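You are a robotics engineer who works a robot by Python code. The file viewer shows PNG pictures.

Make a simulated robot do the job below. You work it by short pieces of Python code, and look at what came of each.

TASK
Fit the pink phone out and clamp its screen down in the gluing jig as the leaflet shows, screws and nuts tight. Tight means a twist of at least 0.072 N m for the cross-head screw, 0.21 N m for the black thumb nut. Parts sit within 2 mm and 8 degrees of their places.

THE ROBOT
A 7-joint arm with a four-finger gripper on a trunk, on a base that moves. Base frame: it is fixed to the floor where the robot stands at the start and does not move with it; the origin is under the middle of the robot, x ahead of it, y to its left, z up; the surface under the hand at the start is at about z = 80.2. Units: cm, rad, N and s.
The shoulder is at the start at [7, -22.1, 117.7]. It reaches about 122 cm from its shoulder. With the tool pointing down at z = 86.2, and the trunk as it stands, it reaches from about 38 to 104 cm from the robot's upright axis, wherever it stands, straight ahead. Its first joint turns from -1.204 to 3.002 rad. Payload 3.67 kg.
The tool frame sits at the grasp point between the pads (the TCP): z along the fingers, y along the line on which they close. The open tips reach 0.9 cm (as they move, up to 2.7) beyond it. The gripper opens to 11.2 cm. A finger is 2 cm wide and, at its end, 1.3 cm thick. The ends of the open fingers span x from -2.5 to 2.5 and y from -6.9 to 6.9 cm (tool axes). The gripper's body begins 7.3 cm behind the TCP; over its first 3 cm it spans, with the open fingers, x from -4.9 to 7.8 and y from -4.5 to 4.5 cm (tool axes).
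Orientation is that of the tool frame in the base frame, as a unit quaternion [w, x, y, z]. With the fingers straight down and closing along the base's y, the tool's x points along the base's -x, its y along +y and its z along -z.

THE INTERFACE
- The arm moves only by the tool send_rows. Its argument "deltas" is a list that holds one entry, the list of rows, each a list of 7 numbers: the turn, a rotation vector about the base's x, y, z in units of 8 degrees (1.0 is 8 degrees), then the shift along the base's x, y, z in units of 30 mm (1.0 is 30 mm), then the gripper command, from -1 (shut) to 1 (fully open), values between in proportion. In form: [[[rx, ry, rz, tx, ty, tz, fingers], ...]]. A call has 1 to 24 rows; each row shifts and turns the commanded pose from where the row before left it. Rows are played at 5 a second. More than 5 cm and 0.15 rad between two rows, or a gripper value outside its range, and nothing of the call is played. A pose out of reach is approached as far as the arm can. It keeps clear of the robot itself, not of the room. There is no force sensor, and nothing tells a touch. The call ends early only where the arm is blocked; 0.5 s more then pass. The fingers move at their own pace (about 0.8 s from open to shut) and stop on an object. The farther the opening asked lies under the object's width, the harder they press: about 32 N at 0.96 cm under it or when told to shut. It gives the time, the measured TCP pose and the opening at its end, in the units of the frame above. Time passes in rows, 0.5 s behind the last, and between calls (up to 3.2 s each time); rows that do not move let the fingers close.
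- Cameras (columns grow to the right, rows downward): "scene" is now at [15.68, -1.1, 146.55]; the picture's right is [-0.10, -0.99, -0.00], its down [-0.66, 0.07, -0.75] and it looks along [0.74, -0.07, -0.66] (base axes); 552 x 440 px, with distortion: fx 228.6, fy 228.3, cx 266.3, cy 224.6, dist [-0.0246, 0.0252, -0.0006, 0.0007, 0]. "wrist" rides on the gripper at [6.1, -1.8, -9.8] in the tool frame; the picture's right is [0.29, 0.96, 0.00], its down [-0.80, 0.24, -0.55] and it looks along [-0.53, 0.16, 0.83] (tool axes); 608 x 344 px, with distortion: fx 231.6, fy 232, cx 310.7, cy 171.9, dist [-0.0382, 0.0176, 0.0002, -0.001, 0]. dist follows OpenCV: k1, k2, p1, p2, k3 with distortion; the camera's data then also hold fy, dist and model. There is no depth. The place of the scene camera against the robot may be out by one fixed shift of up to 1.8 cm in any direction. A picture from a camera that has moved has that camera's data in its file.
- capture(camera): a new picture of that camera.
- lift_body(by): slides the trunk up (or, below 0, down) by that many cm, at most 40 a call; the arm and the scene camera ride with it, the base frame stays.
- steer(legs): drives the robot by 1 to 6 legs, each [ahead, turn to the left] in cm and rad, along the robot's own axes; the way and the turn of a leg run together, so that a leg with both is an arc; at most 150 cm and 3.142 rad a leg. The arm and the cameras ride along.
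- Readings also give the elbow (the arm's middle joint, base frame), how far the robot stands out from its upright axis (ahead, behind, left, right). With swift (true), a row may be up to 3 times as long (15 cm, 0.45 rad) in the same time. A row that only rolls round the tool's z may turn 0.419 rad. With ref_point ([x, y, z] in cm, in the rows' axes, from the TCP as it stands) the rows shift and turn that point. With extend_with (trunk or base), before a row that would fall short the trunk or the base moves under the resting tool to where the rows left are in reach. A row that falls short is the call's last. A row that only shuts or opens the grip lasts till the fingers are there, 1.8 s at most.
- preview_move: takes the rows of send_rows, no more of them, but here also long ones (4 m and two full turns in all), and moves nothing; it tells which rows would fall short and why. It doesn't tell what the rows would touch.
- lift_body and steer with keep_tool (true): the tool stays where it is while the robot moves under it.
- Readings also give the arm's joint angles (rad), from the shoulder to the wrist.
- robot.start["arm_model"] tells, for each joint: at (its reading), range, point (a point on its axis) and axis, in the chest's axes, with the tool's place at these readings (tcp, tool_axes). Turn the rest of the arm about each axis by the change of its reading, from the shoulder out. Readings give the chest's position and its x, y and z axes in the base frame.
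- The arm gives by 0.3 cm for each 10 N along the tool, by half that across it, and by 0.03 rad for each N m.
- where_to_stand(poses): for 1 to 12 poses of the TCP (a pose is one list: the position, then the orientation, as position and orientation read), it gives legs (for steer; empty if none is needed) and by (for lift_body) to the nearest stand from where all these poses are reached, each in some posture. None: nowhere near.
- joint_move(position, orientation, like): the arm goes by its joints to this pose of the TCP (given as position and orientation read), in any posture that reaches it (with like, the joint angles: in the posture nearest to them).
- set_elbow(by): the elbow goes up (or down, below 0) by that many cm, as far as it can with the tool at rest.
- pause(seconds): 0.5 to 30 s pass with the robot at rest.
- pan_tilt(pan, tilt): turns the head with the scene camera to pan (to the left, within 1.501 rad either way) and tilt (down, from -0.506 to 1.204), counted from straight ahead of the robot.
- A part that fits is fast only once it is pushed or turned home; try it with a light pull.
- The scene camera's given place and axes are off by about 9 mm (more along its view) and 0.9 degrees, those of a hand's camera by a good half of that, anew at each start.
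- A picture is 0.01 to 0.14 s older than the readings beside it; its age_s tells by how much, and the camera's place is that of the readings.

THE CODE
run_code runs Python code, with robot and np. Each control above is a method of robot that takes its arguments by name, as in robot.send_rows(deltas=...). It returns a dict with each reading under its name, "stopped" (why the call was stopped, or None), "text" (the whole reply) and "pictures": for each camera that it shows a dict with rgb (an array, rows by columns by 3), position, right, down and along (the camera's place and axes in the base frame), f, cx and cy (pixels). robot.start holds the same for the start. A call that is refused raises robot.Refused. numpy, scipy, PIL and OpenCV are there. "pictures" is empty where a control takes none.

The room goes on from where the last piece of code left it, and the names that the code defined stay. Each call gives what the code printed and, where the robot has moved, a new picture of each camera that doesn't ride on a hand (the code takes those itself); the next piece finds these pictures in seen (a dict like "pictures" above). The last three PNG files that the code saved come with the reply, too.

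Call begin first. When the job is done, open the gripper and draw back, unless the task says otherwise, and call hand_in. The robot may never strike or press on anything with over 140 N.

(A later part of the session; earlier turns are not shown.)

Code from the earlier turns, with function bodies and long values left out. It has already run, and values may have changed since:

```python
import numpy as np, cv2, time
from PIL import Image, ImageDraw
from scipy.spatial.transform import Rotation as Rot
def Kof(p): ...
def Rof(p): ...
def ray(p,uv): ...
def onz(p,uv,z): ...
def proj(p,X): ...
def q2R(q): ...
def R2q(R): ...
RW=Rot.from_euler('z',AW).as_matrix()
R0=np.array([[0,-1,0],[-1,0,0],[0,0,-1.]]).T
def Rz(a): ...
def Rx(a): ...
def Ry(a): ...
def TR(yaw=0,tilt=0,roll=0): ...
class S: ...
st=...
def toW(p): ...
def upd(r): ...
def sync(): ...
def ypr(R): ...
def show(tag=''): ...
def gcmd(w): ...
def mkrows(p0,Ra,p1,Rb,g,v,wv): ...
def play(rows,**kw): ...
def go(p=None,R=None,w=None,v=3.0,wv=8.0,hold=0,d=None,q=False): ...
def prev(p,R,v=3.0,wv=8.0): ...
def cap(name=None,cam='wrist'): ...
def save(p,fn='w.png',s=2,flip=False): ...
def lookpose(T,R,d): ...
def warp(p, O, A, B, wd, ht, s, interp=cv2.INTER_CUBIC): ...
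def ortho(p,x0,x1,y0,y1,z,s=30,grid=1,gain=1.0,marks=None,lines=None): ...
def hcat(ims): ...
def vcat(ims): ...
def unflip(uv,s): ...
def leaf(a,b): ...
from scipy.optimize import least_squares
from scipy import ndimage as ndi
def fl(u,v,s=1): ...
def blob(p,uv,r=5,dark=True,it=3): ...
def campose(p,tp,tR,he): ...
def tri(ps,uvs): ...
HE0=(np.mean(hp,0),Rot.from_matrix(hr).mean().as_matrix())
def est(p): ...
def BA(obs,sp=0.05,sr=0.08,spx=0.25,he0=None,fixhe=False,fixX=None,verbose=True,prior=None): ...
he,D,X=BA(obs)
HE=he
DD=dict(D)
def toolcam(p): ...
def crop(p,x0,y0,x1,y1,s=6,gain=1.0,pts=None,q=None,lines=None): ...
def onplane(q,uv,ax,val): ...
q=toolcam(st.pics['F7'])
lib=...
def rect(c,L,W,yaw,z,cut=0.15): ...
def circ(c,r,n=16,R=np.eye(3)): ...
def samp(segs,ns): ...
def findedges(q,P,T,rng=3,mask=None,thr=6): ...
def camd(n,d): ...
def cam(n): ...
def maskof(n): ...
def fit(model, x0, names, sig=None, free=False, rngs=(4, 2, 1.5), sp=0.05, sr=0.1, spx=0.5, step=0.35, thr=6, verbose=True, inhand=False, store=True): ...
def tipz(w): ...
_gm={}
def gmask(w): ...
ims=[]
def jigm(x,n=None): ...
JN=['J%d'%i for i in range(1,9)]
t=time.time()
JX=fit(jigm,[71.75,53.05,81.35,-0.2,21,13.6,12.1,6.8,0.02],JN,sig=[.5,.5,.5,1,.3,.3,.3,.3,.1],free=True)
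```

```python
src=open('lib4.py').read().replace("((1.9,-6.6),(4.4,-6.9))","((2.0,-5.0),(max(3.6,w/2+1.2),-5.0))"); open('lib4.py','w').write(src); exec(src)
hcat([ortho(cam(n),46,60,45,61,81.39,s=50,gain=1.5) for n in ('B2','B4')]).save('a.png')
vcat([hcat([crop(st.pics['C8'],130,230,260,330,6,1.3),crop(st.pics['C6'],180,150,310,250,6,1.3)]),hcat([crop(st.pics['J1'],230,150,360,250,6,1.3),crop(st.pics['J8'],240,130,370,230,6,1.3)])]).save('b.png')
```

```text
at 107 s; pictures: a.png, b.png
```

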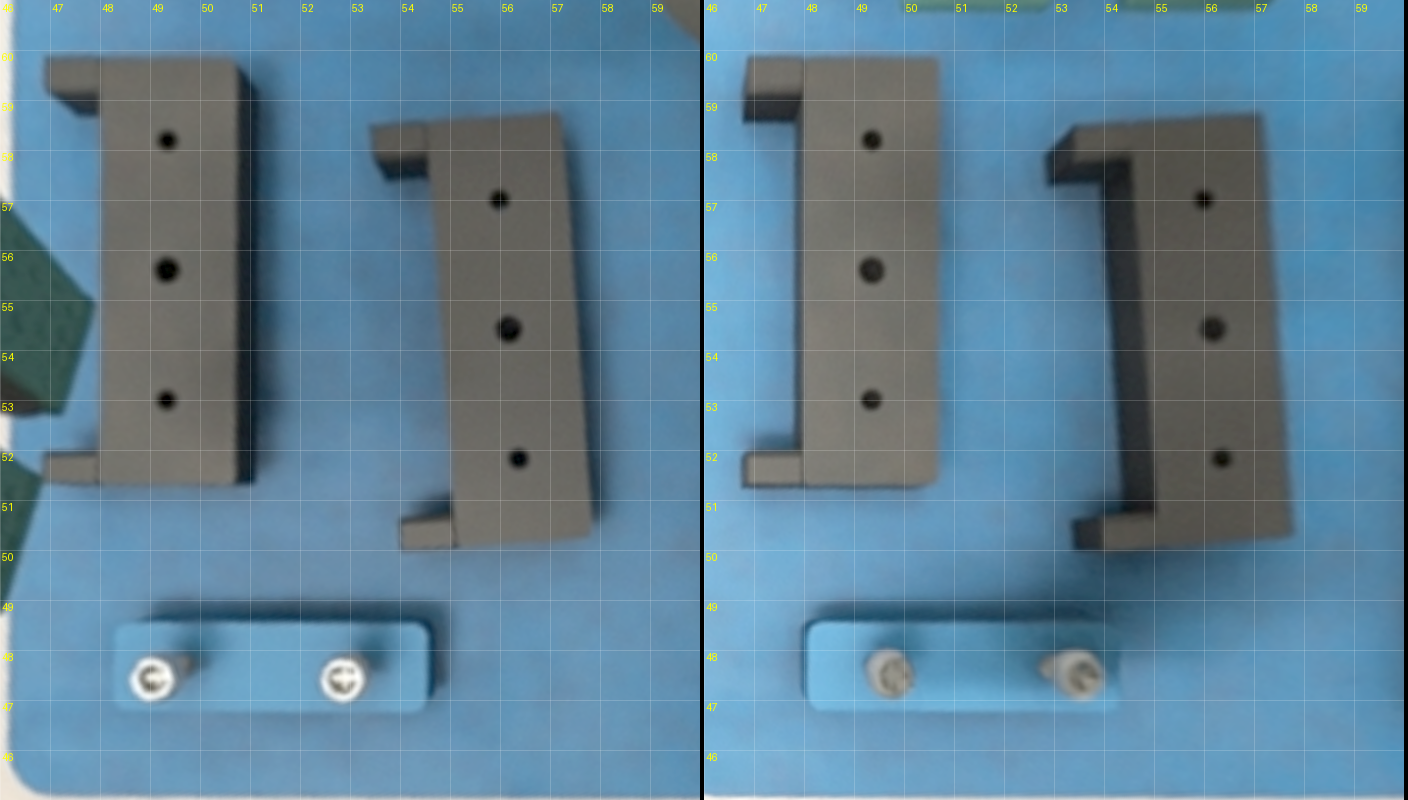

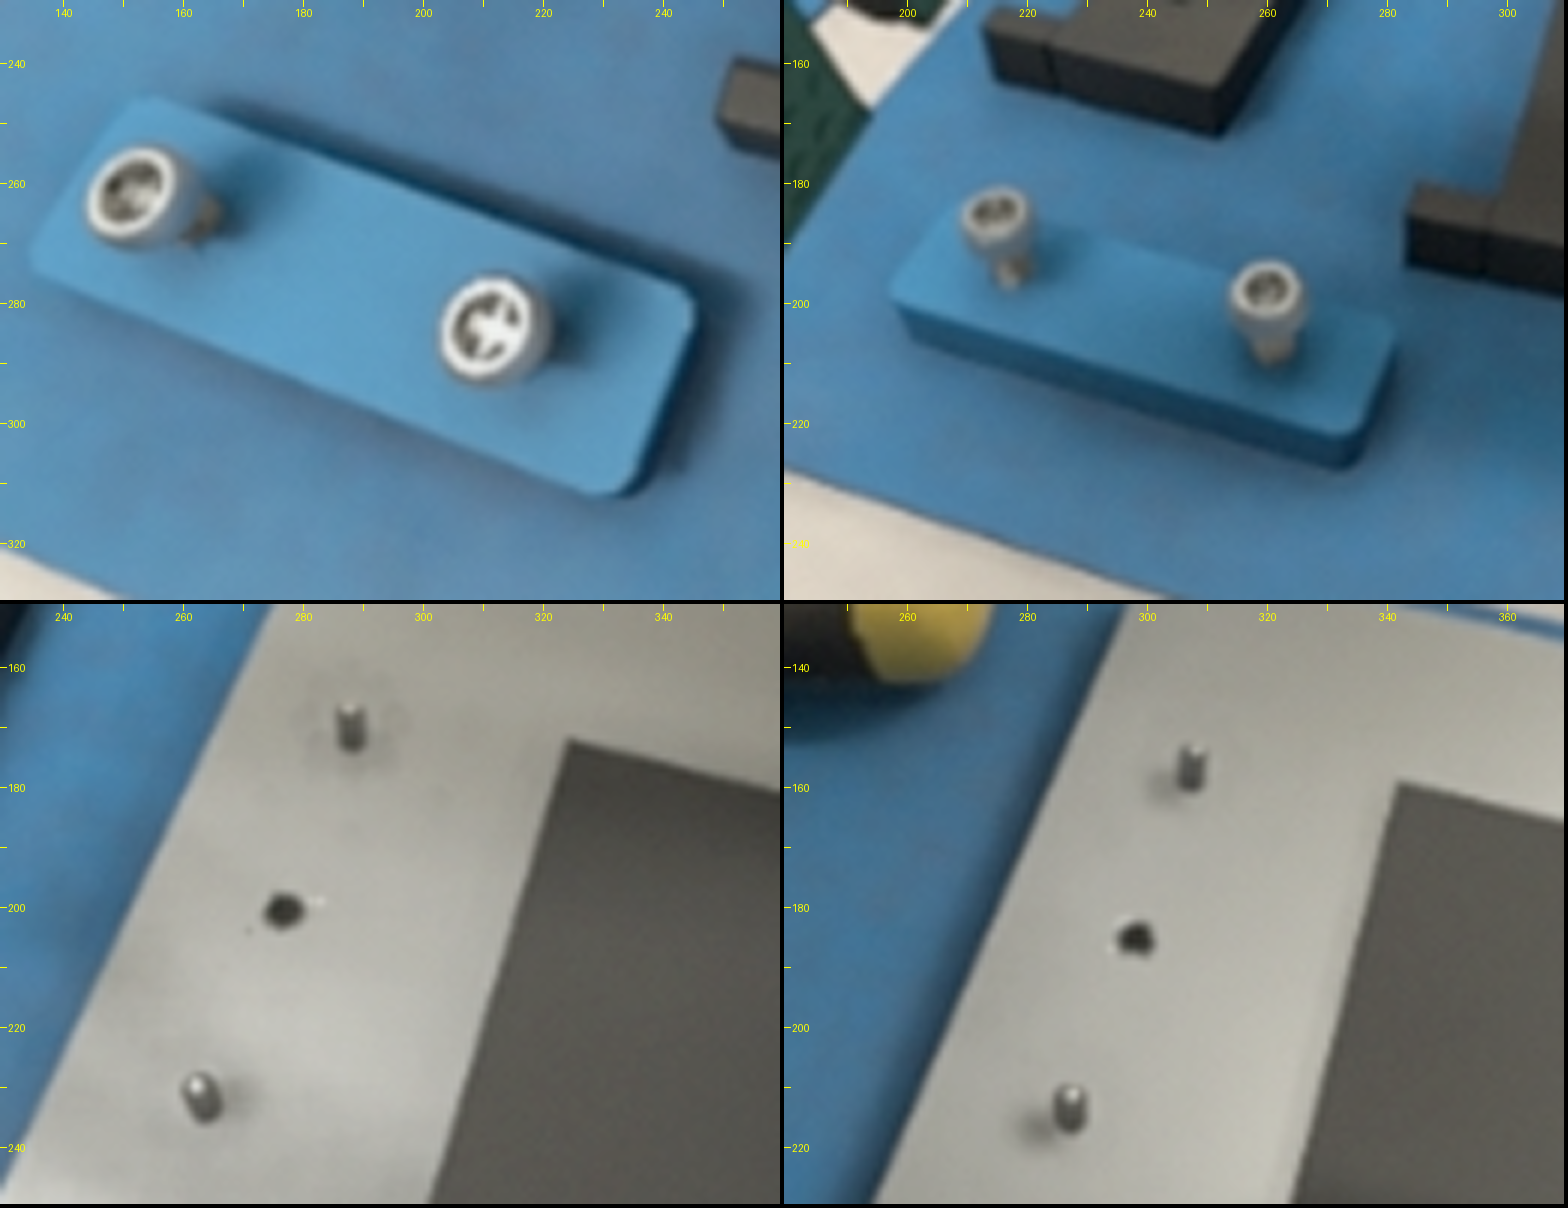

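```python
lib=r'''
def place(segs,c,R): return [np.asarray(s,float)@R.T+np.array(c,float) for s in segs]
def stopsegs(Wd=2.8,L=8.5,ear=1.1,ew=0.65,holes=True,r1=0.19,r2=0.25):
    a,b=Wd/2,L/2
    S=[[(a,-b+.2,0),(a,b-.2,0)],[(-a,-b+ew+.2,0),(-a,b-ew-.2,0)],[(-a-ear+.1,b,0),(a-.2,b,0)],[(-a-ear+.1,-b,0),(a-.2,-b,0)],[(-a-ear,b-.1,0),(-a-ear,b-ew+.1,0)],[(-a-ear,-b+.1,0),(-a-ear,-b+ew-.1,0)]]
    if holes: S+=circ((0,2.6,0),r1,8)+circ((0,-2.6,0),r1,8)+circ((0,0,0),r2,8)
    return S
'''
open('lib5.py','w').write(lib); exec(lib)
def stm(x,n):
    S=place(stopsegs(x[7],x[8],r1=x[9],r2=x[10]),(x[0],x[1],x[6]),Rz(x[2]))+place(stopsegs(x[7],x[8],r1=x[9],r2=x[10]),(x[3],x[4],x[6]),Rz(x[5]))
    c=st.pics[n]['position']
    for cx,cy,yw in (x[0:3],x[3:6]):
        if c[0]>cx+5: S+=place([[(x[7]/2,-3.8,0),(x[7]/2,3.8,0)]],(cx,cy,x[11]),Rz(yw))
        elif c[0]<cx-5: S+=place([[(-x[7]/2,-3,0),(-x[7]/2,3,0)]],(cx,cy,x[11]),Rz(yw))
        else: S+=place([[(0,0,0),(0,0.01,0)]],(cx,cy,x[6]),Rz(yw))
    return S
SX=fit(stm,[49.348,55.588,-0.2,56.184,54.413,4.16,81.39,2.8,8.5,.19,.25,80.45],['B1','B2','B3','B4','B5','B6','C5','C8'],sig=[.2]*12,rngs=(2,1.5),thr=4)
def scm(x,n): return circ((x[0],x[1],x[4]),x[5],12)+circ((x[2],x[3],x[4]),x[5],12)
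q=[cam('C8'),cam('C6'),cam('B3'),cam('B8')]
print(tri(q,[fl(151,262),fl(215,185.5),fl(260,266),fl(368,129)]),tri([q[0],q[1],q[3]],[fl(210.5,284.3),fl(259.5,198),fl(327,121)]))
print(tri([cam('J1'),cam('J8')],[fl(276.5,200.5),fl(0,0)]) if 0 else '', onz(cam('J1'),fl(276.7,200.6),81.32), onz(cam('J8'),fl(298,185.3),81.32))
def J(x,y,z=0): return np.array([JX[0],JX[1],JX[2]])+Rz(JX[3])@np.array([x,y,z])
def Jinv(P): return (np.array(P)-JX[:3])@Rz(JX[3])
for n in JN:
    q=cam(n)
    for sx in (-1,1):
        uv=proj(q,J(sx*8.7,0))[0]
        if 10<uv[0]<598 and 10<uv[1]<334 and not maskof(n)[int(uv[1]),int(uv[0])]: print(n,Jinv(onz(q,blob(q,uv,4),JX[2])))
```

```text
fit [49.352 55.588 -0.187 56.186 54.416  4.152 81.382  2.726  8.593  0.199  0.264 80.214] sd [0.002 0.003 0.047 0.002 0.003 0.047 0.004 0.003 0.005 0.003 0.004 0.009]
   B1 n 184 med 0.09 
   B2 n 187 med 0.09 
   B3 n 174 med 0.07 
   B4 n 193 med 0.11 
   B5 n 193 med 0.09 
   B6 n 137 med 0.10 
   C5 n 197 med 0.13 
   C8 n 177 med 0.08 
[49.52  47.596 82.249] [53.108 47.618 82.219]
 [[63.109 53.065 81.32 ]] [[80.561 53.03  81.32 ]]
J1 [[-8.721 -0.026  0.   ]]
J1 [[8.674 0.01  0.   ]]
J2 [[-8.699 -0.016  0.   ]]
J3 [[ 8.69  -0.027  0.   ]]
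J4 [[ 8.684 -0.028  0.   ]]
J5 [[-8.723 -0.022  0.   ]]
J5 [[ 8.648 -0.023  0.   ]]
J6 [[-8.726 -0.002  0.   ]]
J7 [[ 8.668 -0.016  0.   ]]
J8 [[ 8.693 -0.     0.   ]]
at 107 s; pictures: none, as the robot has not moved
```

```python
JX[0]-=0.018; JX[1]-=0.015
def snap(n=None): return est(cap(n))
go(d=(0,0,3),q=True)
go((56.186,54.416,89),TR(4.15),w=4.4,q=True)
go((56.186,54.416,85),v=1.5,hold=2)
p=snap('G0')
go((56.186,54.416,83.3),v=0.6,hold=2)
p=snap('G1')
sm=lambda x,n: place(stopsegs(2.726,8.593,r1=.2,r2=.264),x[:3],Rz(x[3]))
hcat([crop(st.pics[n],180,80,400,320,3.5,1.4,q=cam(n),lines=sm([56.186,54.416,81.382,4.152],0)) for n in ('G0','G1')]).save('a.png')
```

```text
p [60.414 54.58  85.29 ] err [4.228 0.164 0.29 ] ypr [35.2 -0.1  0.1] rerr [-0.11  0.04 31.03] w 4.4 j [ 2.42 -0.1   0.18  2.26  2.84  0.17  3.03] t 114.2 
 p [60.747 54.592 84.53 ] err [4.561 0.176 1.23 ] ypr [35.  -0.4 -1.9] rerr [ 0.25 -1.9  30.87] w 4.78 j [ 2.41 -0.14  0.17  2.25  2.85  0.15  3.04] t 115.6
at 116 s; pictures: scene, a.png
```

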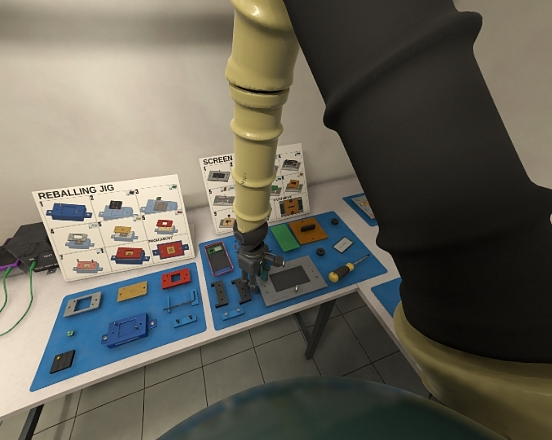

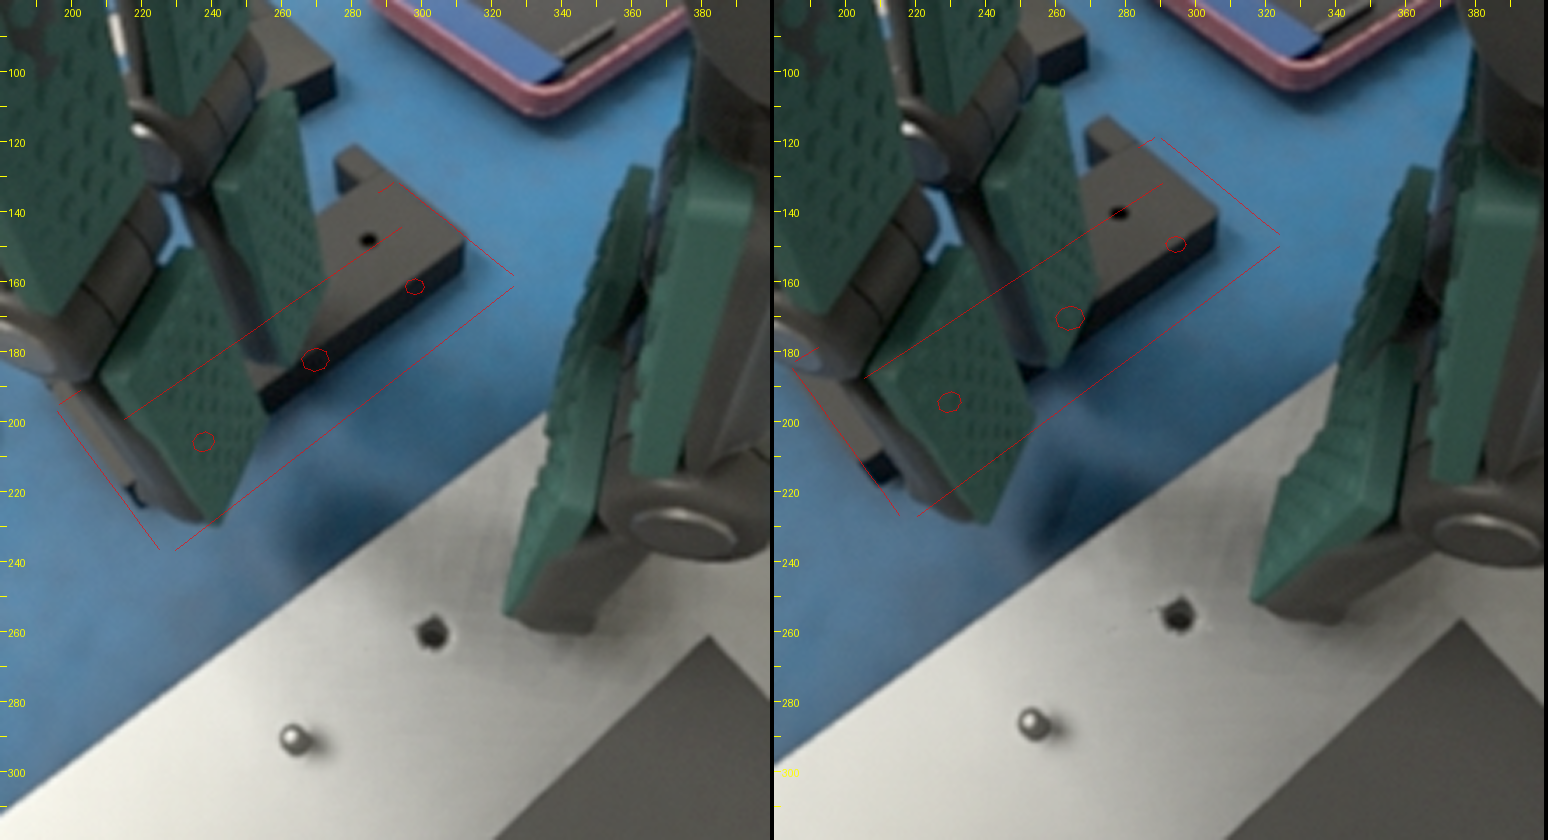

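```python
print(st.r['text'])
sync()
go(d=(0,0,8),v=1.5)
print(st.r['text'])
```

```text
clock: 115.6
position: [80.72, -12.44, 84.53]
orientation: [0.007, -0.604, 0.797, -0.015]
grip_width: 4.78
joint angles: [2.41, -0.136, 0.168, 2.251, 2.852, 0.15, 3.039]
elbow: [74.15, -20.94, 153.7]
joints allow a turn about the tool's z of: [0.0, -6.283]
trunk travel left (down, up): [-62.5, 21.5]
robot x, y, heading: [30.91, -37.7, 0.692]
stands out: [60.7, 28.0, 30.0, 30.0]
chest position: [30.9, -37.79, 117.76]
chest axes: [[0.7703, 0.6377, 0.0013], [-0.6377, 0.7703, 0.0006], [-0.0006, -0.0013, 1.0]]
head pan, tilt: [-0.353, 0.75]
 p [60.32  54.592 91.36 ] err [-0.426  0.    -1.17 ] ypr [35.2  0.   0.3] rerr [-0.85  1.98  0.16] w 4.39 j [ 2.54 -0.04  0.22  2.28  2.85  0.28  3.02] t 117.4 
clock: 117.4
position: [80.45, -12.11, 91.36]
orientation: [-0.001, -0.605, 0.796, 0.002]
grip_width: 4.39
joint angles: [2.545, -0.044, 0.215, 2.278, 2.85, 0.283, 3.018]
elbow: [72.99, -27.6, 158.85]
joints allow a turn about the tool's z of: [0.0, -6.283]
trunk travel left (down, up): [-62.5, 21.5]
robot x, y, heading: [30.91, -37.7, 0.692]
stands out: [61.1, 28.0, 30.0, 30.0]
chest position: [31.06, -37.74, 117.67]
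chest axes: [[0.7701, 0.638, -0.0004], [-0.638, 0.7701, 0.0004], [0.0006, 0.0, 1.0]]
head pan, tilt: [-0.353, 0.75]
at 117 s; pictures: scene
```

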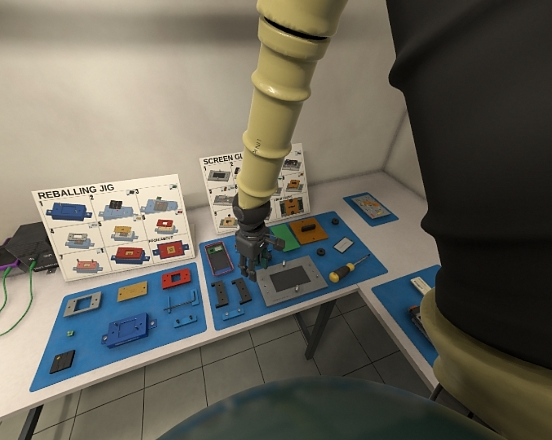

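```python
lib=r'''
def rowsfor(wps,g):
    rows=[]
    for (p0,Ra),(p1,Rb) in zip(wps[:-1],wps[1:]):
        rv=Rot.from_matrix(Rb@Ra.T).as_rotvec()
        rows.append([float(x) for x in list(RW@rv/np.radians(8))+list(RW@(p1-p0)/3.0)+[g]])
    return rows
def run(wps,hold=0,tol=0.45,rtol=1.5,q=False,check=True,tag=''):
    wps=[(st.cp,st.cR)]+list(wps)+[wps[-1]]*hold
    for i in range(0,len(wps)-1,24):
        part=wps[i:i+25]; rows=rowsfor(part,st.g)
        if check:
            t=robot.preview_move(deltas=[rows])['text']
            if not t.startswith('every row is in reach'): raise RuntimeError('preview: '+t)
        r=upd(robot.send_rows(deltas=[rows])); st.cp,st.cR=part[-1][0].copy(),part[-1][1].copy()
        e=np.linalg.norm(st.p-st.cp); er=Rot.from_matrix(st.R@st.cR.T).magnitude()*57.3
        if r['stopped'] or e>tol or er>rtol or 'short' in r['text']:
            show('!!'); print(r['text']); raise RuntimeError('off track')
    if not q: show(tag)
def mv(p=None,yaw=None,tilt=None,roll=None,w=None,d=None,v=3.0,wv=8.0,hold=0,ref=None,n=None,**kw):
    # ref: point in the tool frame that p refers to
    if w is not None: st.g=gcmd(w)
    ref=np.zeros(3) if ref is None else np.array(ref,float)
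    e0=st.e.copy(); e1=np.array([e0[0] if yaw is None else yaw,e0[1] if tilt is None else tilt,e0[2] if roll is None else roll],float)
    p0=st.cp+st.cR@ref; p1=p0.copy() if p is None else np.array(p,float)
    if d is not None: p1=p1+np.array(d,float)
    ang=np.linalg.norm(e1-e0)
    n=n or int(max(1,np.ceil((np.linalg.norm(p1-p0)+np.radians(ang)*np.linalg.norm(ref[:2] if e1[1]==e0[1]==0 else ref))/v-1e-6),np.ceil(ang/wv-1e-6)))
    wps=[]
    for t in np.arange(1,n+1)/n:
        R=TR(*(e0+t*(e1-e0))); wps.append((p0+t*(p1-p0)-R@ref,R))
    try: run(wps,hold,**kw)
    finally:
        k=[i for i,(a,b) in enumerate(wps) if np.allclose(a,st.cp) and np.allclose(b,st.cR)]
        if k: st.e=e0+(k[-1]+1)/n*(e1-e0)
def snap(n=None): return est(cap(n))
'''
open('lib6.py','w').write(lib); exec(lib)
del go
st.cp=np.array([60.37,54.59,91.31]); st.cR=TR(35.15,0.0,0.2); st.e=np.array([-324.85,0,0.2])
mv(d=(0,0,3),roll=0)
mv(yaw=-200)
mv((56.186,54.416,92),yaw=4.15,hold=2)
print(st.r['text'])
```

```text
p [60.344 54.637 94.35 ] err [-0.026  0.047  0.04 ] ypr [35.1 -0.1 -0.1] rerr [-0.   -0.11 -0.04] w 4.39 j [ 2.6  -0.03  0.23  2.28  2.86  0.35  3.02] t 118.9 
 p [60.341 54.459 94.38 ] err [-0.029 -0.131  0.07 ] ypr [159.8  -0.   -0.1] rerr [ 0.06  0.1  -0.18] w 4.39 j [2.46 0.36 0.48 2.28 2.04 0.64 1.56] t 123.2 
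 p [56.151 54.218 92.08 ] err [-0.035 -0.198  0.08 ] ypr [4.1 0.  0.1] rerr [ 0.03  0.11 -0.01] w 4.39 j [ 2.14  0.56  0.86  2.26  1.73  0.99 -1.73] t 129.3 
clock: 129.3
position: [77.52, -9.12, 92.08]
orientation: [0.0, -0.37, 0.929, 0.001]
grip_width: 4.39
joint angles: [2.136, 0.564, 0.855, 2.258, 1.733, 0.99, -1.733]
elbow: [97.28, -44.67, 140.35]
joints allow a turn about the tool's z of: [5.585, -1.222]
trunk travel left (down, up): [-62.5, 21.5]
robot x, y, heading: [30.91, -37.7, 0.692]
stands out: [59.2, 28.0, 30.0, 57.0]
chest position: [31.04, -37.76, 117.67]
chest axes: [[0.7701, 0.6379, -0.0002], [-0.6379, 0.7701, 0.0003], [0.0003, -0.0001, 1.0]]
head pan, tilt: [-0.353, 0.75]
at 129 s; pictures: scene
```

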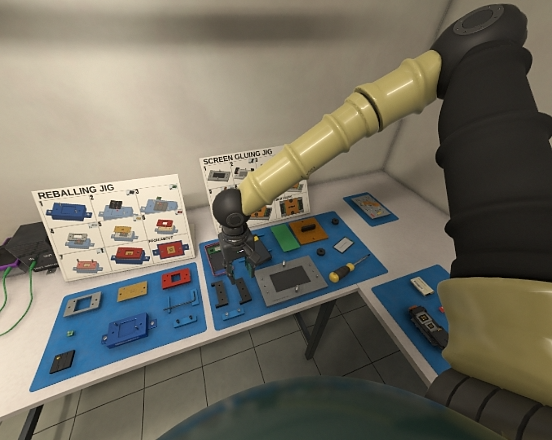

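```python
def resid(p):
    Rc=Rot.from_matrix(Rof(p)).as_matrix(); pR=Rc@HE0[1].T; pp=p['position']-pR@HE0[0]
    return np.r_[(pp+p['tp'])/2-p['cp'],Rot.from_matrix(p['eR']@p['cR'].T).as_rotvec(degrees=True)]
mv(w=11.2,hold=3,q=True)
E=[];names=[]
for i,(P,yaw) in enumerate([((60,53,90),4),((64,52,88),-20),((58,54,88),-60),((61,54,89),-110),((60,55,90),-170),((62,55,88),-130),((60,52,89),-50),((59,53,88),10)]):
    mv(P,yaw,hold=2,q=True); p=snap('K%d'%i); E.append(resid(p)); names.append('K%d'%i)
E=np.array(E); print(E, E.mean(0),E.std(0))
b=E.mean(0)[:3]; st.cp=st.cp+b
for n in names: st.pics[n]['cp']=st.pics[n]['cp']+b; est(st.pics[n])
def both(x,n): return jigm(np.r_[JX[:2]+x[:2]+[.018,.015],JX[2],JX[3]+x[2],JX[4:]])+sm([56.186,54.416,81.382,4.152],0)+sm([49.352,55.588,81.382,-0.187],0)
fit(both,[0,0,0],names,free=True,thr=4)
```

```text
[[-0.004 -0.033  0.133  0.018  0.138  0.073]
 [-0.023 -0.081  0.085 -0.135  0.04  -0.117]
 [-0.099 -0.142  0.095 -0.214 -0.149 -0.291]
 [-0.024 -0.089 -0.019 -0.144  0.177 -0.305]
 [-0.029 -0.033  0.062 -0.107  0.162 -0.238]
 [-0.189  0.025  0.081 -0.348  0.097 -0.259]
 [-0.086 -0.067  0.091  0.092  0.099 -0.094]
 [ 0.029 -0.059  0.078 -0.151 -0.009  0.029]] [-0.053 -0.06   0.076 -0.124  0.069 -0.15 ] [0.064 0.046 0.041 0.126 0.101 0.137]
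fit [-0.014 -0.034 -0.034] sd [0.004 0.008 0.031]
   K0 n 244 med 0.09 [-0.07  -0.006 -0.024  0.034  0.15   0.007]
   K1 n 295 med 0.10 [ 0.019 -0.044 -0.037 -0.075 -0.008 -0.041]
   K2 n 230 med 0.08 [-0.061  0.036 -0.029 -0.019  0.061 -0.051]
   K3 n 308 med 0.09 [-0.021  0.033 -0.03   0.034  0.09  -0.   ]
   K4 n 306 med 0.09 [-0.049  0.064 -0.084  0.084  0.163 -0.005]
   K5 n 269 med 0.10 [-0.003  0.014 -0.058  0.02   0.213  0.198]
   K6 n 278 med 0.09 [-0.016 -0.016 -0.075 -0.005 -0.033 -0.093]
   K7 n 218 med 0.10 [-0.014 -0.008 -0.026 -0.007 -0.027  0.05 ]
at 145 s; pictures: scene
```

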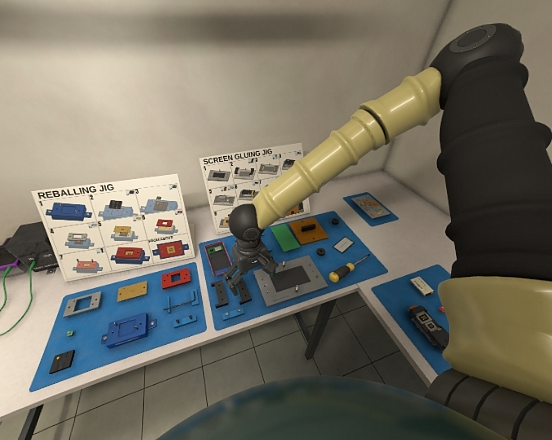

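```python
st.cp=st.cp+[-0.027,0.008,-0.045]; st.cR=Rz(-0.15)@st.cR; st.e[0]-=0.15
JX0=JX.copy(); JX0[:2]+=[.018,.015]
JX0[:2]+=[-.005,-.012]; JX[:2]+=[-.005,-.012]
def loc(n,model,**kw):
    kw.setdefault('thr',4)
    fit(lambda x,n: model,[],[n],free=True,sp=0.1,sr=0.15,verbose=kw.pop('verbose',True),**kw)
    p=st.pics[n]; d=DD[n]; P=p['ep']+d[:3]; R=Rot.from_rotvec(np.radians(d[3:])).as_matrix()@p['eR']
    print(n,'true',P,ypr(R).round(2),'true-cmd',P-p['cp']); return P,R
mv((56.186,54.416,88),4.15,w=4.4,hold=2,q=True)
mv((56.186,54.416,85),v=1.5,hold=2)
snap('G0')
SM=sm([56.186,54.416,81.382,4.152],0); SL=sm([49.352,55.588,81.382,-0.187],0)
loc('G0',jigm(JX0)+SM+SL)
mv((56.186,54.416,83.3),v=0.6,hold=2)
snap('G1')
loc('G1',jigm(JX0)+SM+SL)
hcat([crop(st.pics[n],180,80,400,320,3.5,1.4,q=cam(n),lines=SM) for n in ('G0','G1')]).save('a.png')
```

```text
p [56.196 54.336 84.97 ] err [ 0.01 -0.08 -0.03] ypr [ 4.2  0.2 -0.2] rerr [ 0.18 -0.18  0.1 ] w 4.44 j [ 2.04  0.52  0.79  2.24  1.59  0.91 -1.66] t 147.6 
   G0 n 178 med 0.12 [-0.049  0.021 -0.014  0.044 -0.166 -0.198]
G0 true [56.156 54.374 85.022] [ 3.94  0.21 -0.37] true-cmd [-0.03  -0.042  0.022]
 p [56.113 54.378 83.3  ] err [-0.073 -0.038 -0.   ] ypr [ 4.2  0.2 -0.2] rerr [ 0.18 -0.18  0.1 ] w 4.44 j [ 2.02  0.5   0.77  2.23  1.56  0.9  -1.64] t 148.7 
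   G1 n 171 med 0.17 [ 0.025  0.036  0.015  0.025 -0.142 -0.281]
G1 true [56.206 54.366 83.317] [ 3.88  0.18 -0.36] true-cmd [ 0.02  -0.05   0.017]
at 149 s; pictures: scene, a.png
```

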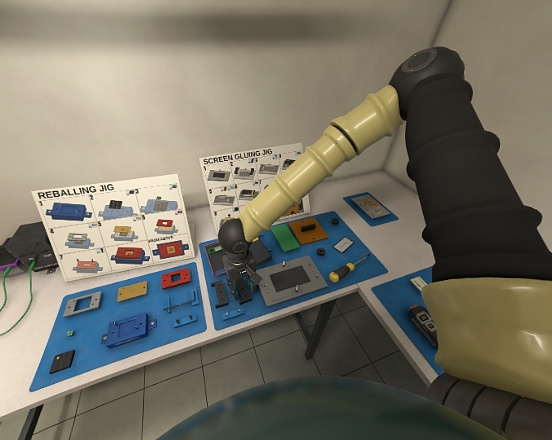

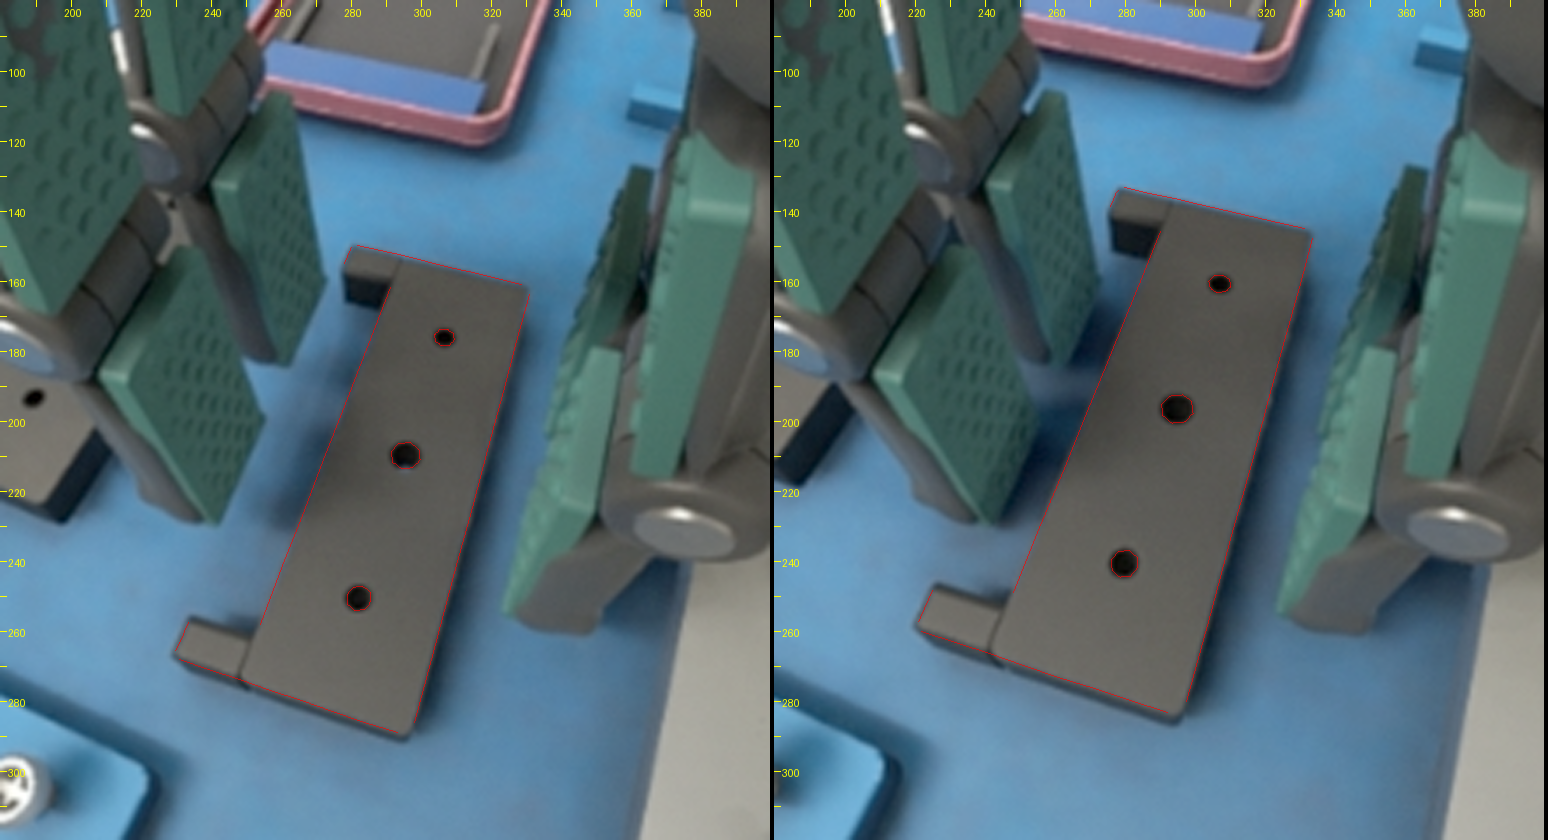

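```python
mv(d=(0,0,-0.12),q=True)
mv(w=2.9,hold=2,q=True)
mv(w=2.0,hold=3)
snap('G2')
mv(d=(0,0,1),v=0.5,q=True); mv(d=(0,0,5),v=1.5,hold=1)
snap('G3')
def Rxyz(a): return Rot.from_euler('ZXY',a,degrees=True).as_matrix()
STOP=stopsegs(2.726,8.593,r1=.2,r2=.264)
# in-hand pose: tool frame = R0.T @ (upright frame)
def inh(segs): return lambda x,n: place(place(segs,x[:3],Rxyz(x[3:6])),(0,0,0),R0.T)
st.pics['G3']['mask']=np.zeros((344,608),bool)
H=fit(inh(STOP),[0,0.05,-1.8,0,0,0],['G3'],sig=[.3,.3,.3,2,2,2],inhand=True,thr=4)
hcat([crop(st.pics[n],180,80,400,320,3.5,1.4,q=toolcam(st.pics[n]),lines=inh(STOP)(H,0)) for n in ('G2','G3')]).save('a.png')
```

```text
p [56.14  54.395 83.27 ] err [-0.046 -0.021  0.09 ] ypr [ 4.1  0.1 -0.1] rerr [ 0.07 -0.14 -0.01] w 2.72 j [ 2.02  0.5   0.77  2.23  1.56  0.9  -1.64] t 151.4 
 p [56.059 54.358 89.25 ] err [-0.127 -0.058  0.07 ] ypr [ 4.   0.2 -0.2] rerr [ 0.18 -0.18 -0.12] w 2.72 j [ 2.1   0.54  0.83  2.25  1.68  0.96 -1.7 ] t 153.3 
fit [-0.022  0.057 -1.894 -0.117 -0.025  0.093] sd [0.01  0.015 0.04  0.16  0.399 0.768]
   G3 n 82 med 0.36
at 153 s; pictures: scene, a.png
```

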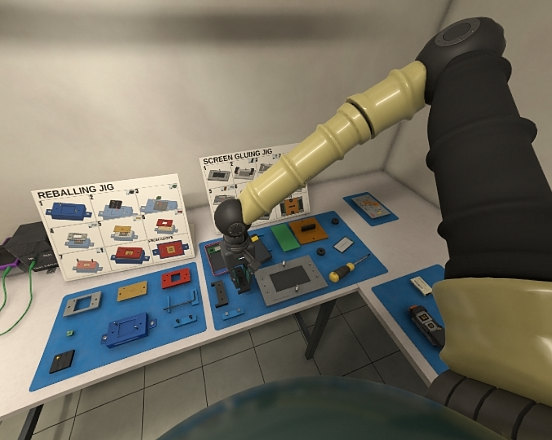

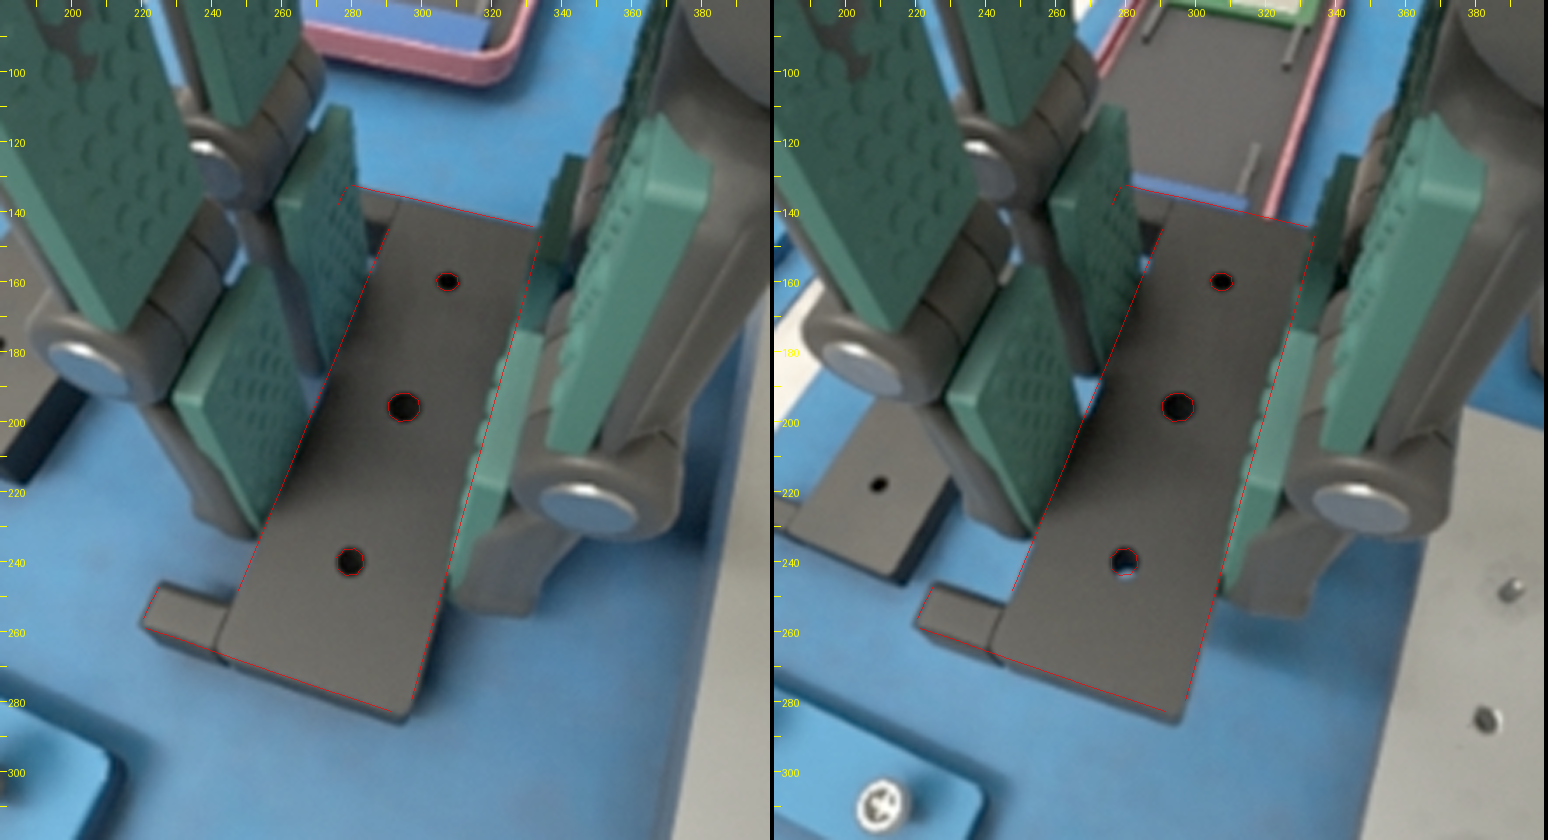

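```python
def heldmask(n,P,dil=7):
    p=st.pics[n]; m=np.zeros((344,608),np.uint8)
    cv2.fillConvexPoly(m,cv2.convexHull(np.round(proj(toolcam(p),np.array(P)@R0)).astype(np.int32)),1)
    p['mask']=gmask(p['w'])|(cv2.dilate(m,np.ones((dil,dil),np.uint8))>0)
def box(x0,x1,y0,y1,z0,z1): return np.array([(x,y,z) for x in (x0,x1) for y in (y0,y1) for z in (z0,z1)])
def objw(P,R,H): # world pose of held object
    U=R@R0.T; return P+U@H[:3],U@Rxyz(H[3:6])
def eul(U): return Rot.from_matrix(U).as_euler('ZXY',degrees=True)
tgt=J(8.7,0)
mv((tgt[0]+0.02,tgt[1]-0.05,89.2),JX[3]+0.1,q=True)
mv((tgt[0]+0.02,tgt[1]-0.05,85.35),v=1.2,hold=2)
snap('G4'); heldmask('G4',box(-2.5,1.4,-4.3,4.3,-3,-1.9))
P,R=loc('G4',jigm(JX0))
c,U=objw(P,R,H); print(Jinv(c),eul(U)-[JX[3],0,0])
pins=lambda: sum([circ(J(sx*8.7,sy*2.6,0),0.15,8) for sx in(-1,1) for sy in (-1,1)],[])
crop(st.pics['G4'],60,40,500,344,3.2,1.4,q=cam('G4'),lines=jigm(JX0)+pins()).save('a.png')
```

```text
p [80.562 52.927 85.43 ] err [ 0.021 -0.023  0.08 ] ypr [-0.   0.1 -0.1] rerr [ 0.07 -0.15  0.06] w 2.72 j [ 2.26  1.05  0.5   2.3   1.52  1.03 -2.05] t 156.7 
   G4 n 160 med 0.07 [ 0.089 -0.009 -0.142  0.049 -0.095 -0.004]
G4 true [80.591 52.987 85.264] [-0.01  0.13 -0.23] true-cmd [ 0.05   0.037 -0.086]
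[8.756 0.049 2.055] [ 0.062  0.106 -0.14 ]
at 157 s; pictures: scene, a.png
```

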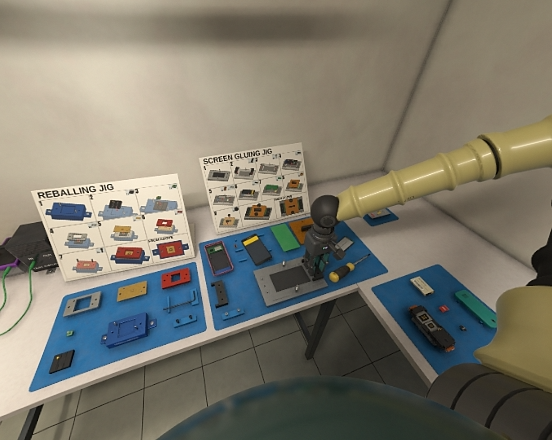

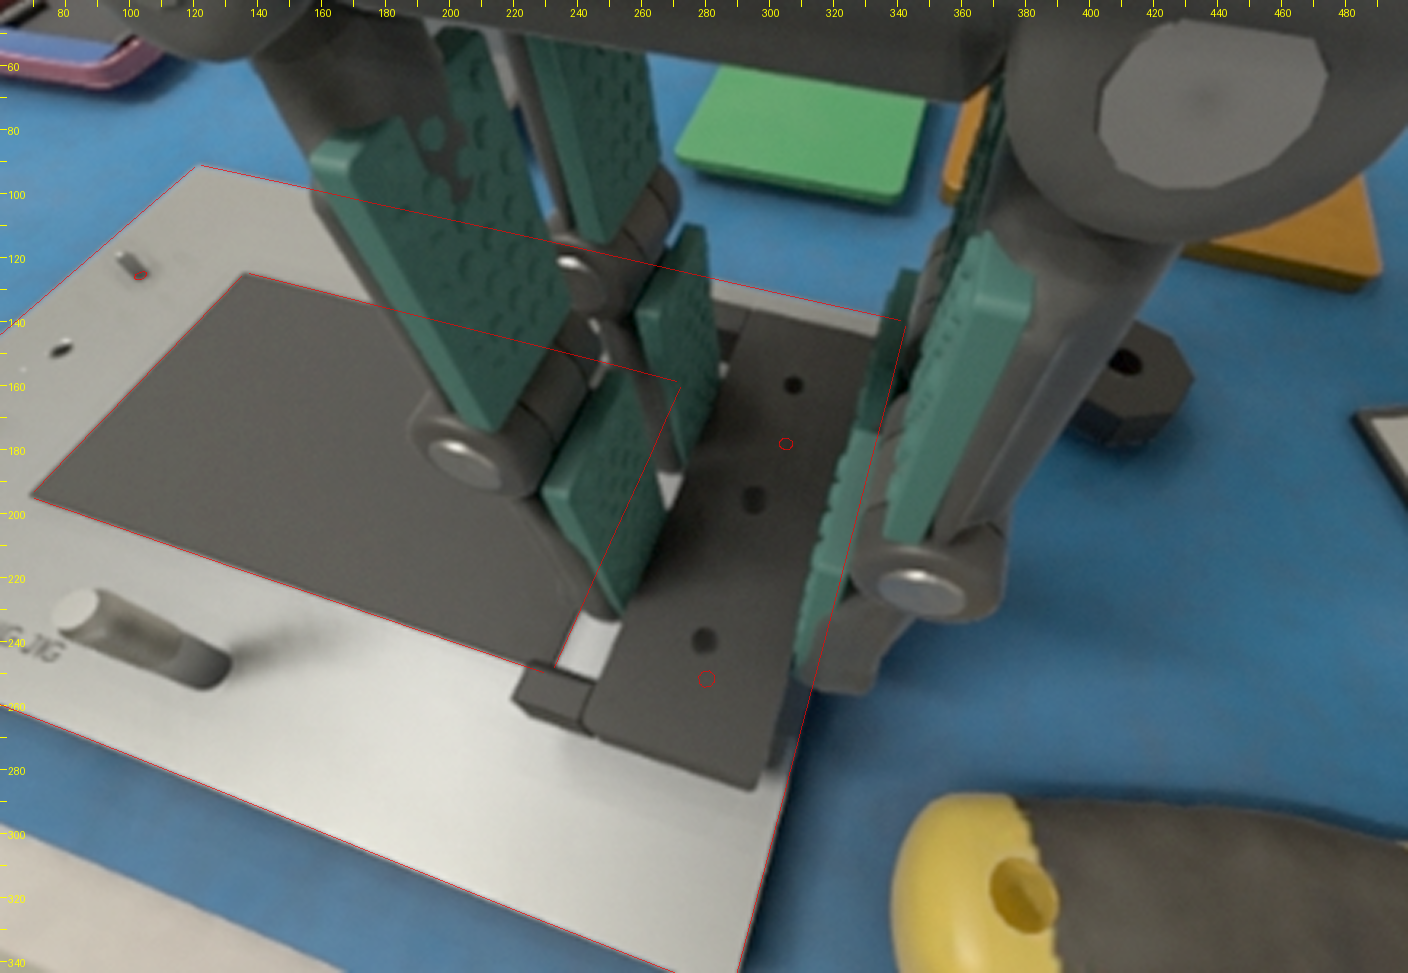

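```python
def chk(n,H,bx,segs=None,model=None):
    snap(n); heldmask(n,bx)
    P,R=loc(n,model or jigm(JX0),verbose=False)
    c,U=objw(P,R,H); print('   obj',Jinv(c),(eul(U)-[JX[3],0,0]).round(2)); return Jinv(c),eul(U)-[JX[3],0,0]
BS=box(-2.5,1.4,-4.3,4.3,-3,-1.9)
mv(d=(-0.055,-0.05,-0.2),v=0.3,hold=1,q=True); c,e=chk('G5',H,BS)
mv(d=(8.7-c[0],-c[1],-0.35),v=0.2,hold=1,q=True); c,e=chk('G6',H,BS)
if c[2]<1.62:
    mv(d=(0,0,-0.55),v=0.2,hold=1); c,e=chk('G7',H,BS)
    st.pics['G7']['mask']=np.zeros((344,608),bool)
    H2=fit(inh(STOP),H,['G7'],sig=[.3,.3,.3,2,2,2],inhand=True,thr=4)
    crop(st.pics['G7'],160,80,400,344,3.5,1.4).save('a.png')
```

```text
G5 true [80.586 52.909 85.161] [-0.01  0.11 -0.25] true-cmd [0.099 0.008 0.011]
   obj [ 8.751 -0.031  1.953] [ 0.07  0.09 -0.16]
G6 true [80.535 52.928 84.779] [-0.03  0.17 -0.31] true-cmd [ 0.1   -0.003 -0.021]
   obj [ 8.702 -0.009  1.571] [ 0.04  0.15 -0.21]
 p [80.551 53.04  84.42 ] err [0.116 0.108 0.17 ] ypr [-0.   0.1 -0.3] rerr [ 0.14 -0.29  0.06] w 2.72 j [ 2.24  1.04  0.5   2.3   1.5   1.02 -2.04] t 159.0 
G7 true [80.526 52.925 84.366] [-0.07  0.24 -0.42] true-cmd [ 0.091 -0.006  0.116]
   obj [ 8.697 -0.01   1.158] [ 0.    0.21 -0.32]
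fit [ 0.026 -0.106 -1.686 -0.128 -0.139 -0.385] sd [0.009 0.011 0.039 0.139 0.4   0.786]
   G7 n 70 med 0.26
at 159 s; pictures: scene, a.png
```

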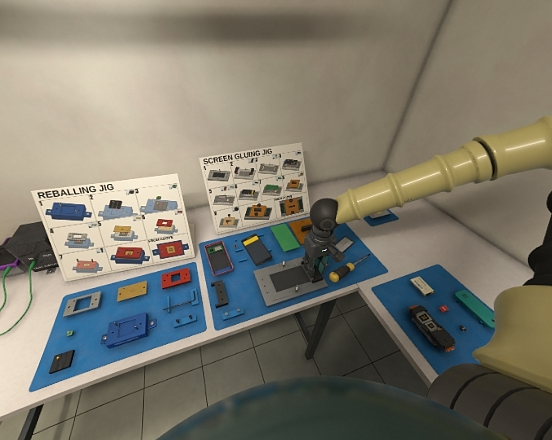

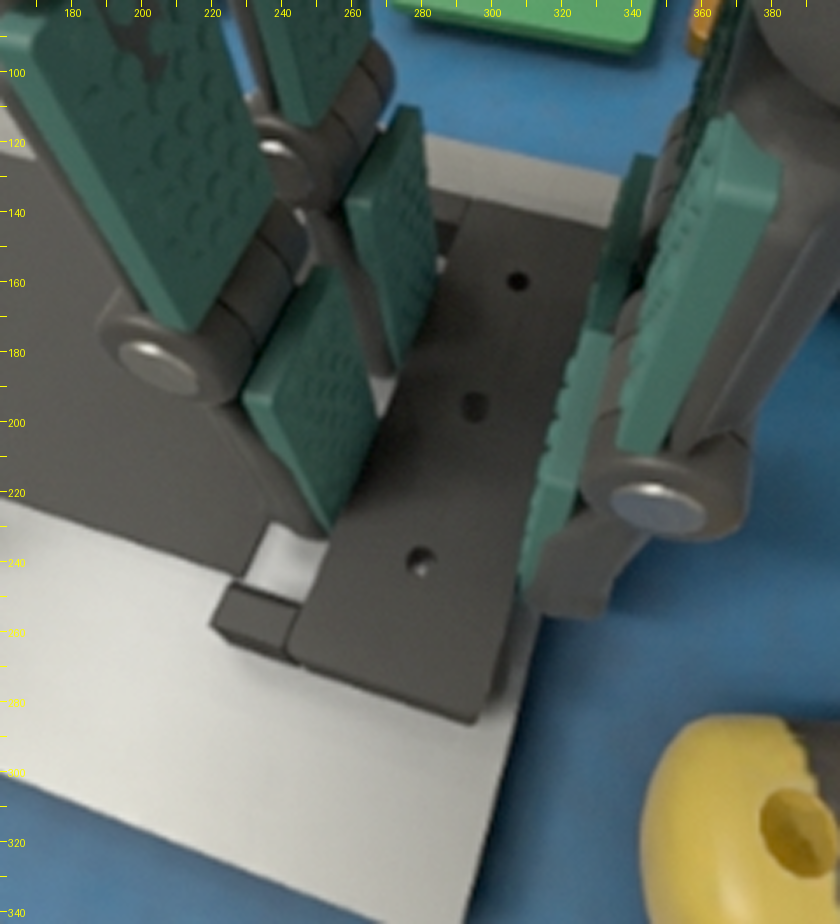

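```python
mv(d=(0,0,0.1),q=True)
mv(w=4.2,hold=3,q=True)
mv(d=(0,0,2.5),v=0.8,hold=1,q=True)
snap('G8'); 
x=fit(lambda x,n: jigm(JX0)+sm(x,0),list(J(8.7,0,1.16))+[JX[3]],['G8'],free=True,sp=.1,sr=.15,thr=4); print(Jinv(x[:3]))
mv(d=(0,0,3),q=True)
mv((49.352,55.588,89),-0.19,w=4.4,q=True)
mv((49.352,55.588,85),v=1.5,hold=2,q=True)
snap('G9'); P,R=loc('G9',SL+jigm(JX0))
mv(d=(49.352-P[0],55.588-P[1],83.17-P[2]),v=0.6,hold=1,q=True)
mv(w=2.9,hold=2,q=True)
mv(w=2.0,hold=3)
snap('G10')
mv(d=(0,0,1),v=0.5,q=True); mv(d=(0,0,5),v=1.5,hold=1)
snap('G11'); st.pics['G11']['mask']=np.zeros((344,608),bool)
H=fit(inh(STOP),[0,0.0,-1.8,0,0,0],['G11'],sig=[.3,.3,.05,2,.5,.5],inhand=True,thr=4)
hcat([crop(st.pics[n],180,80,400,320,3.5,1.4,q=toolcam(st.pics[n]),lines=inh(STOP)(H,0) if n=='G11' else None) for n in ('G8','G11')]).save('a.png')
```

```text
fit [80.579 52.854 82.678  0.059] sd [0.009 0.012 0.027 0.146]
   G8 n 294 med 0.08 [-0.034  0.054 -0.029  0.089 -0.103  0.042]
[ 8.758 -0.146  1.364]
   G9 n 125 med 0.09 [-0.032  0.032 -0.048  0.039  0.069  0.058]
G9 true [49.405 55.633 84.985] [ 0.06  0.15 -0.18] true-cmd [ 0.053  0.045 -0.015]
 p [49.357 55.501 83.19 ] err [ 0.058 -0.042  0.005] ypr [-0.   0.1 -0.3] rerr [ 0.14 -0.29  0.16] w 2.72 j [ 1.99  0.37  0.83  2.15  1.62  0.89 -1.52] t 170.1 
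 p [49.377 55.51  89.31 ] err [ 0.078 -0.033  0.125] ypr [-0.   0.1 -0.3] rerr [ 0.14 -0.29  0.16] w 2.72 j [ 2.07  0.4   0.89  2.17  1.73  0.95 -1.58] t 172.0 
fit [-0.031 -0.049 -1.756  0.746  0.247  0.173] sd [0.008 0.011 0.029 0.144 0.309 0.443]
   G11 n 75 med 0.61
at 172 s; pictures: scene, a.png
```

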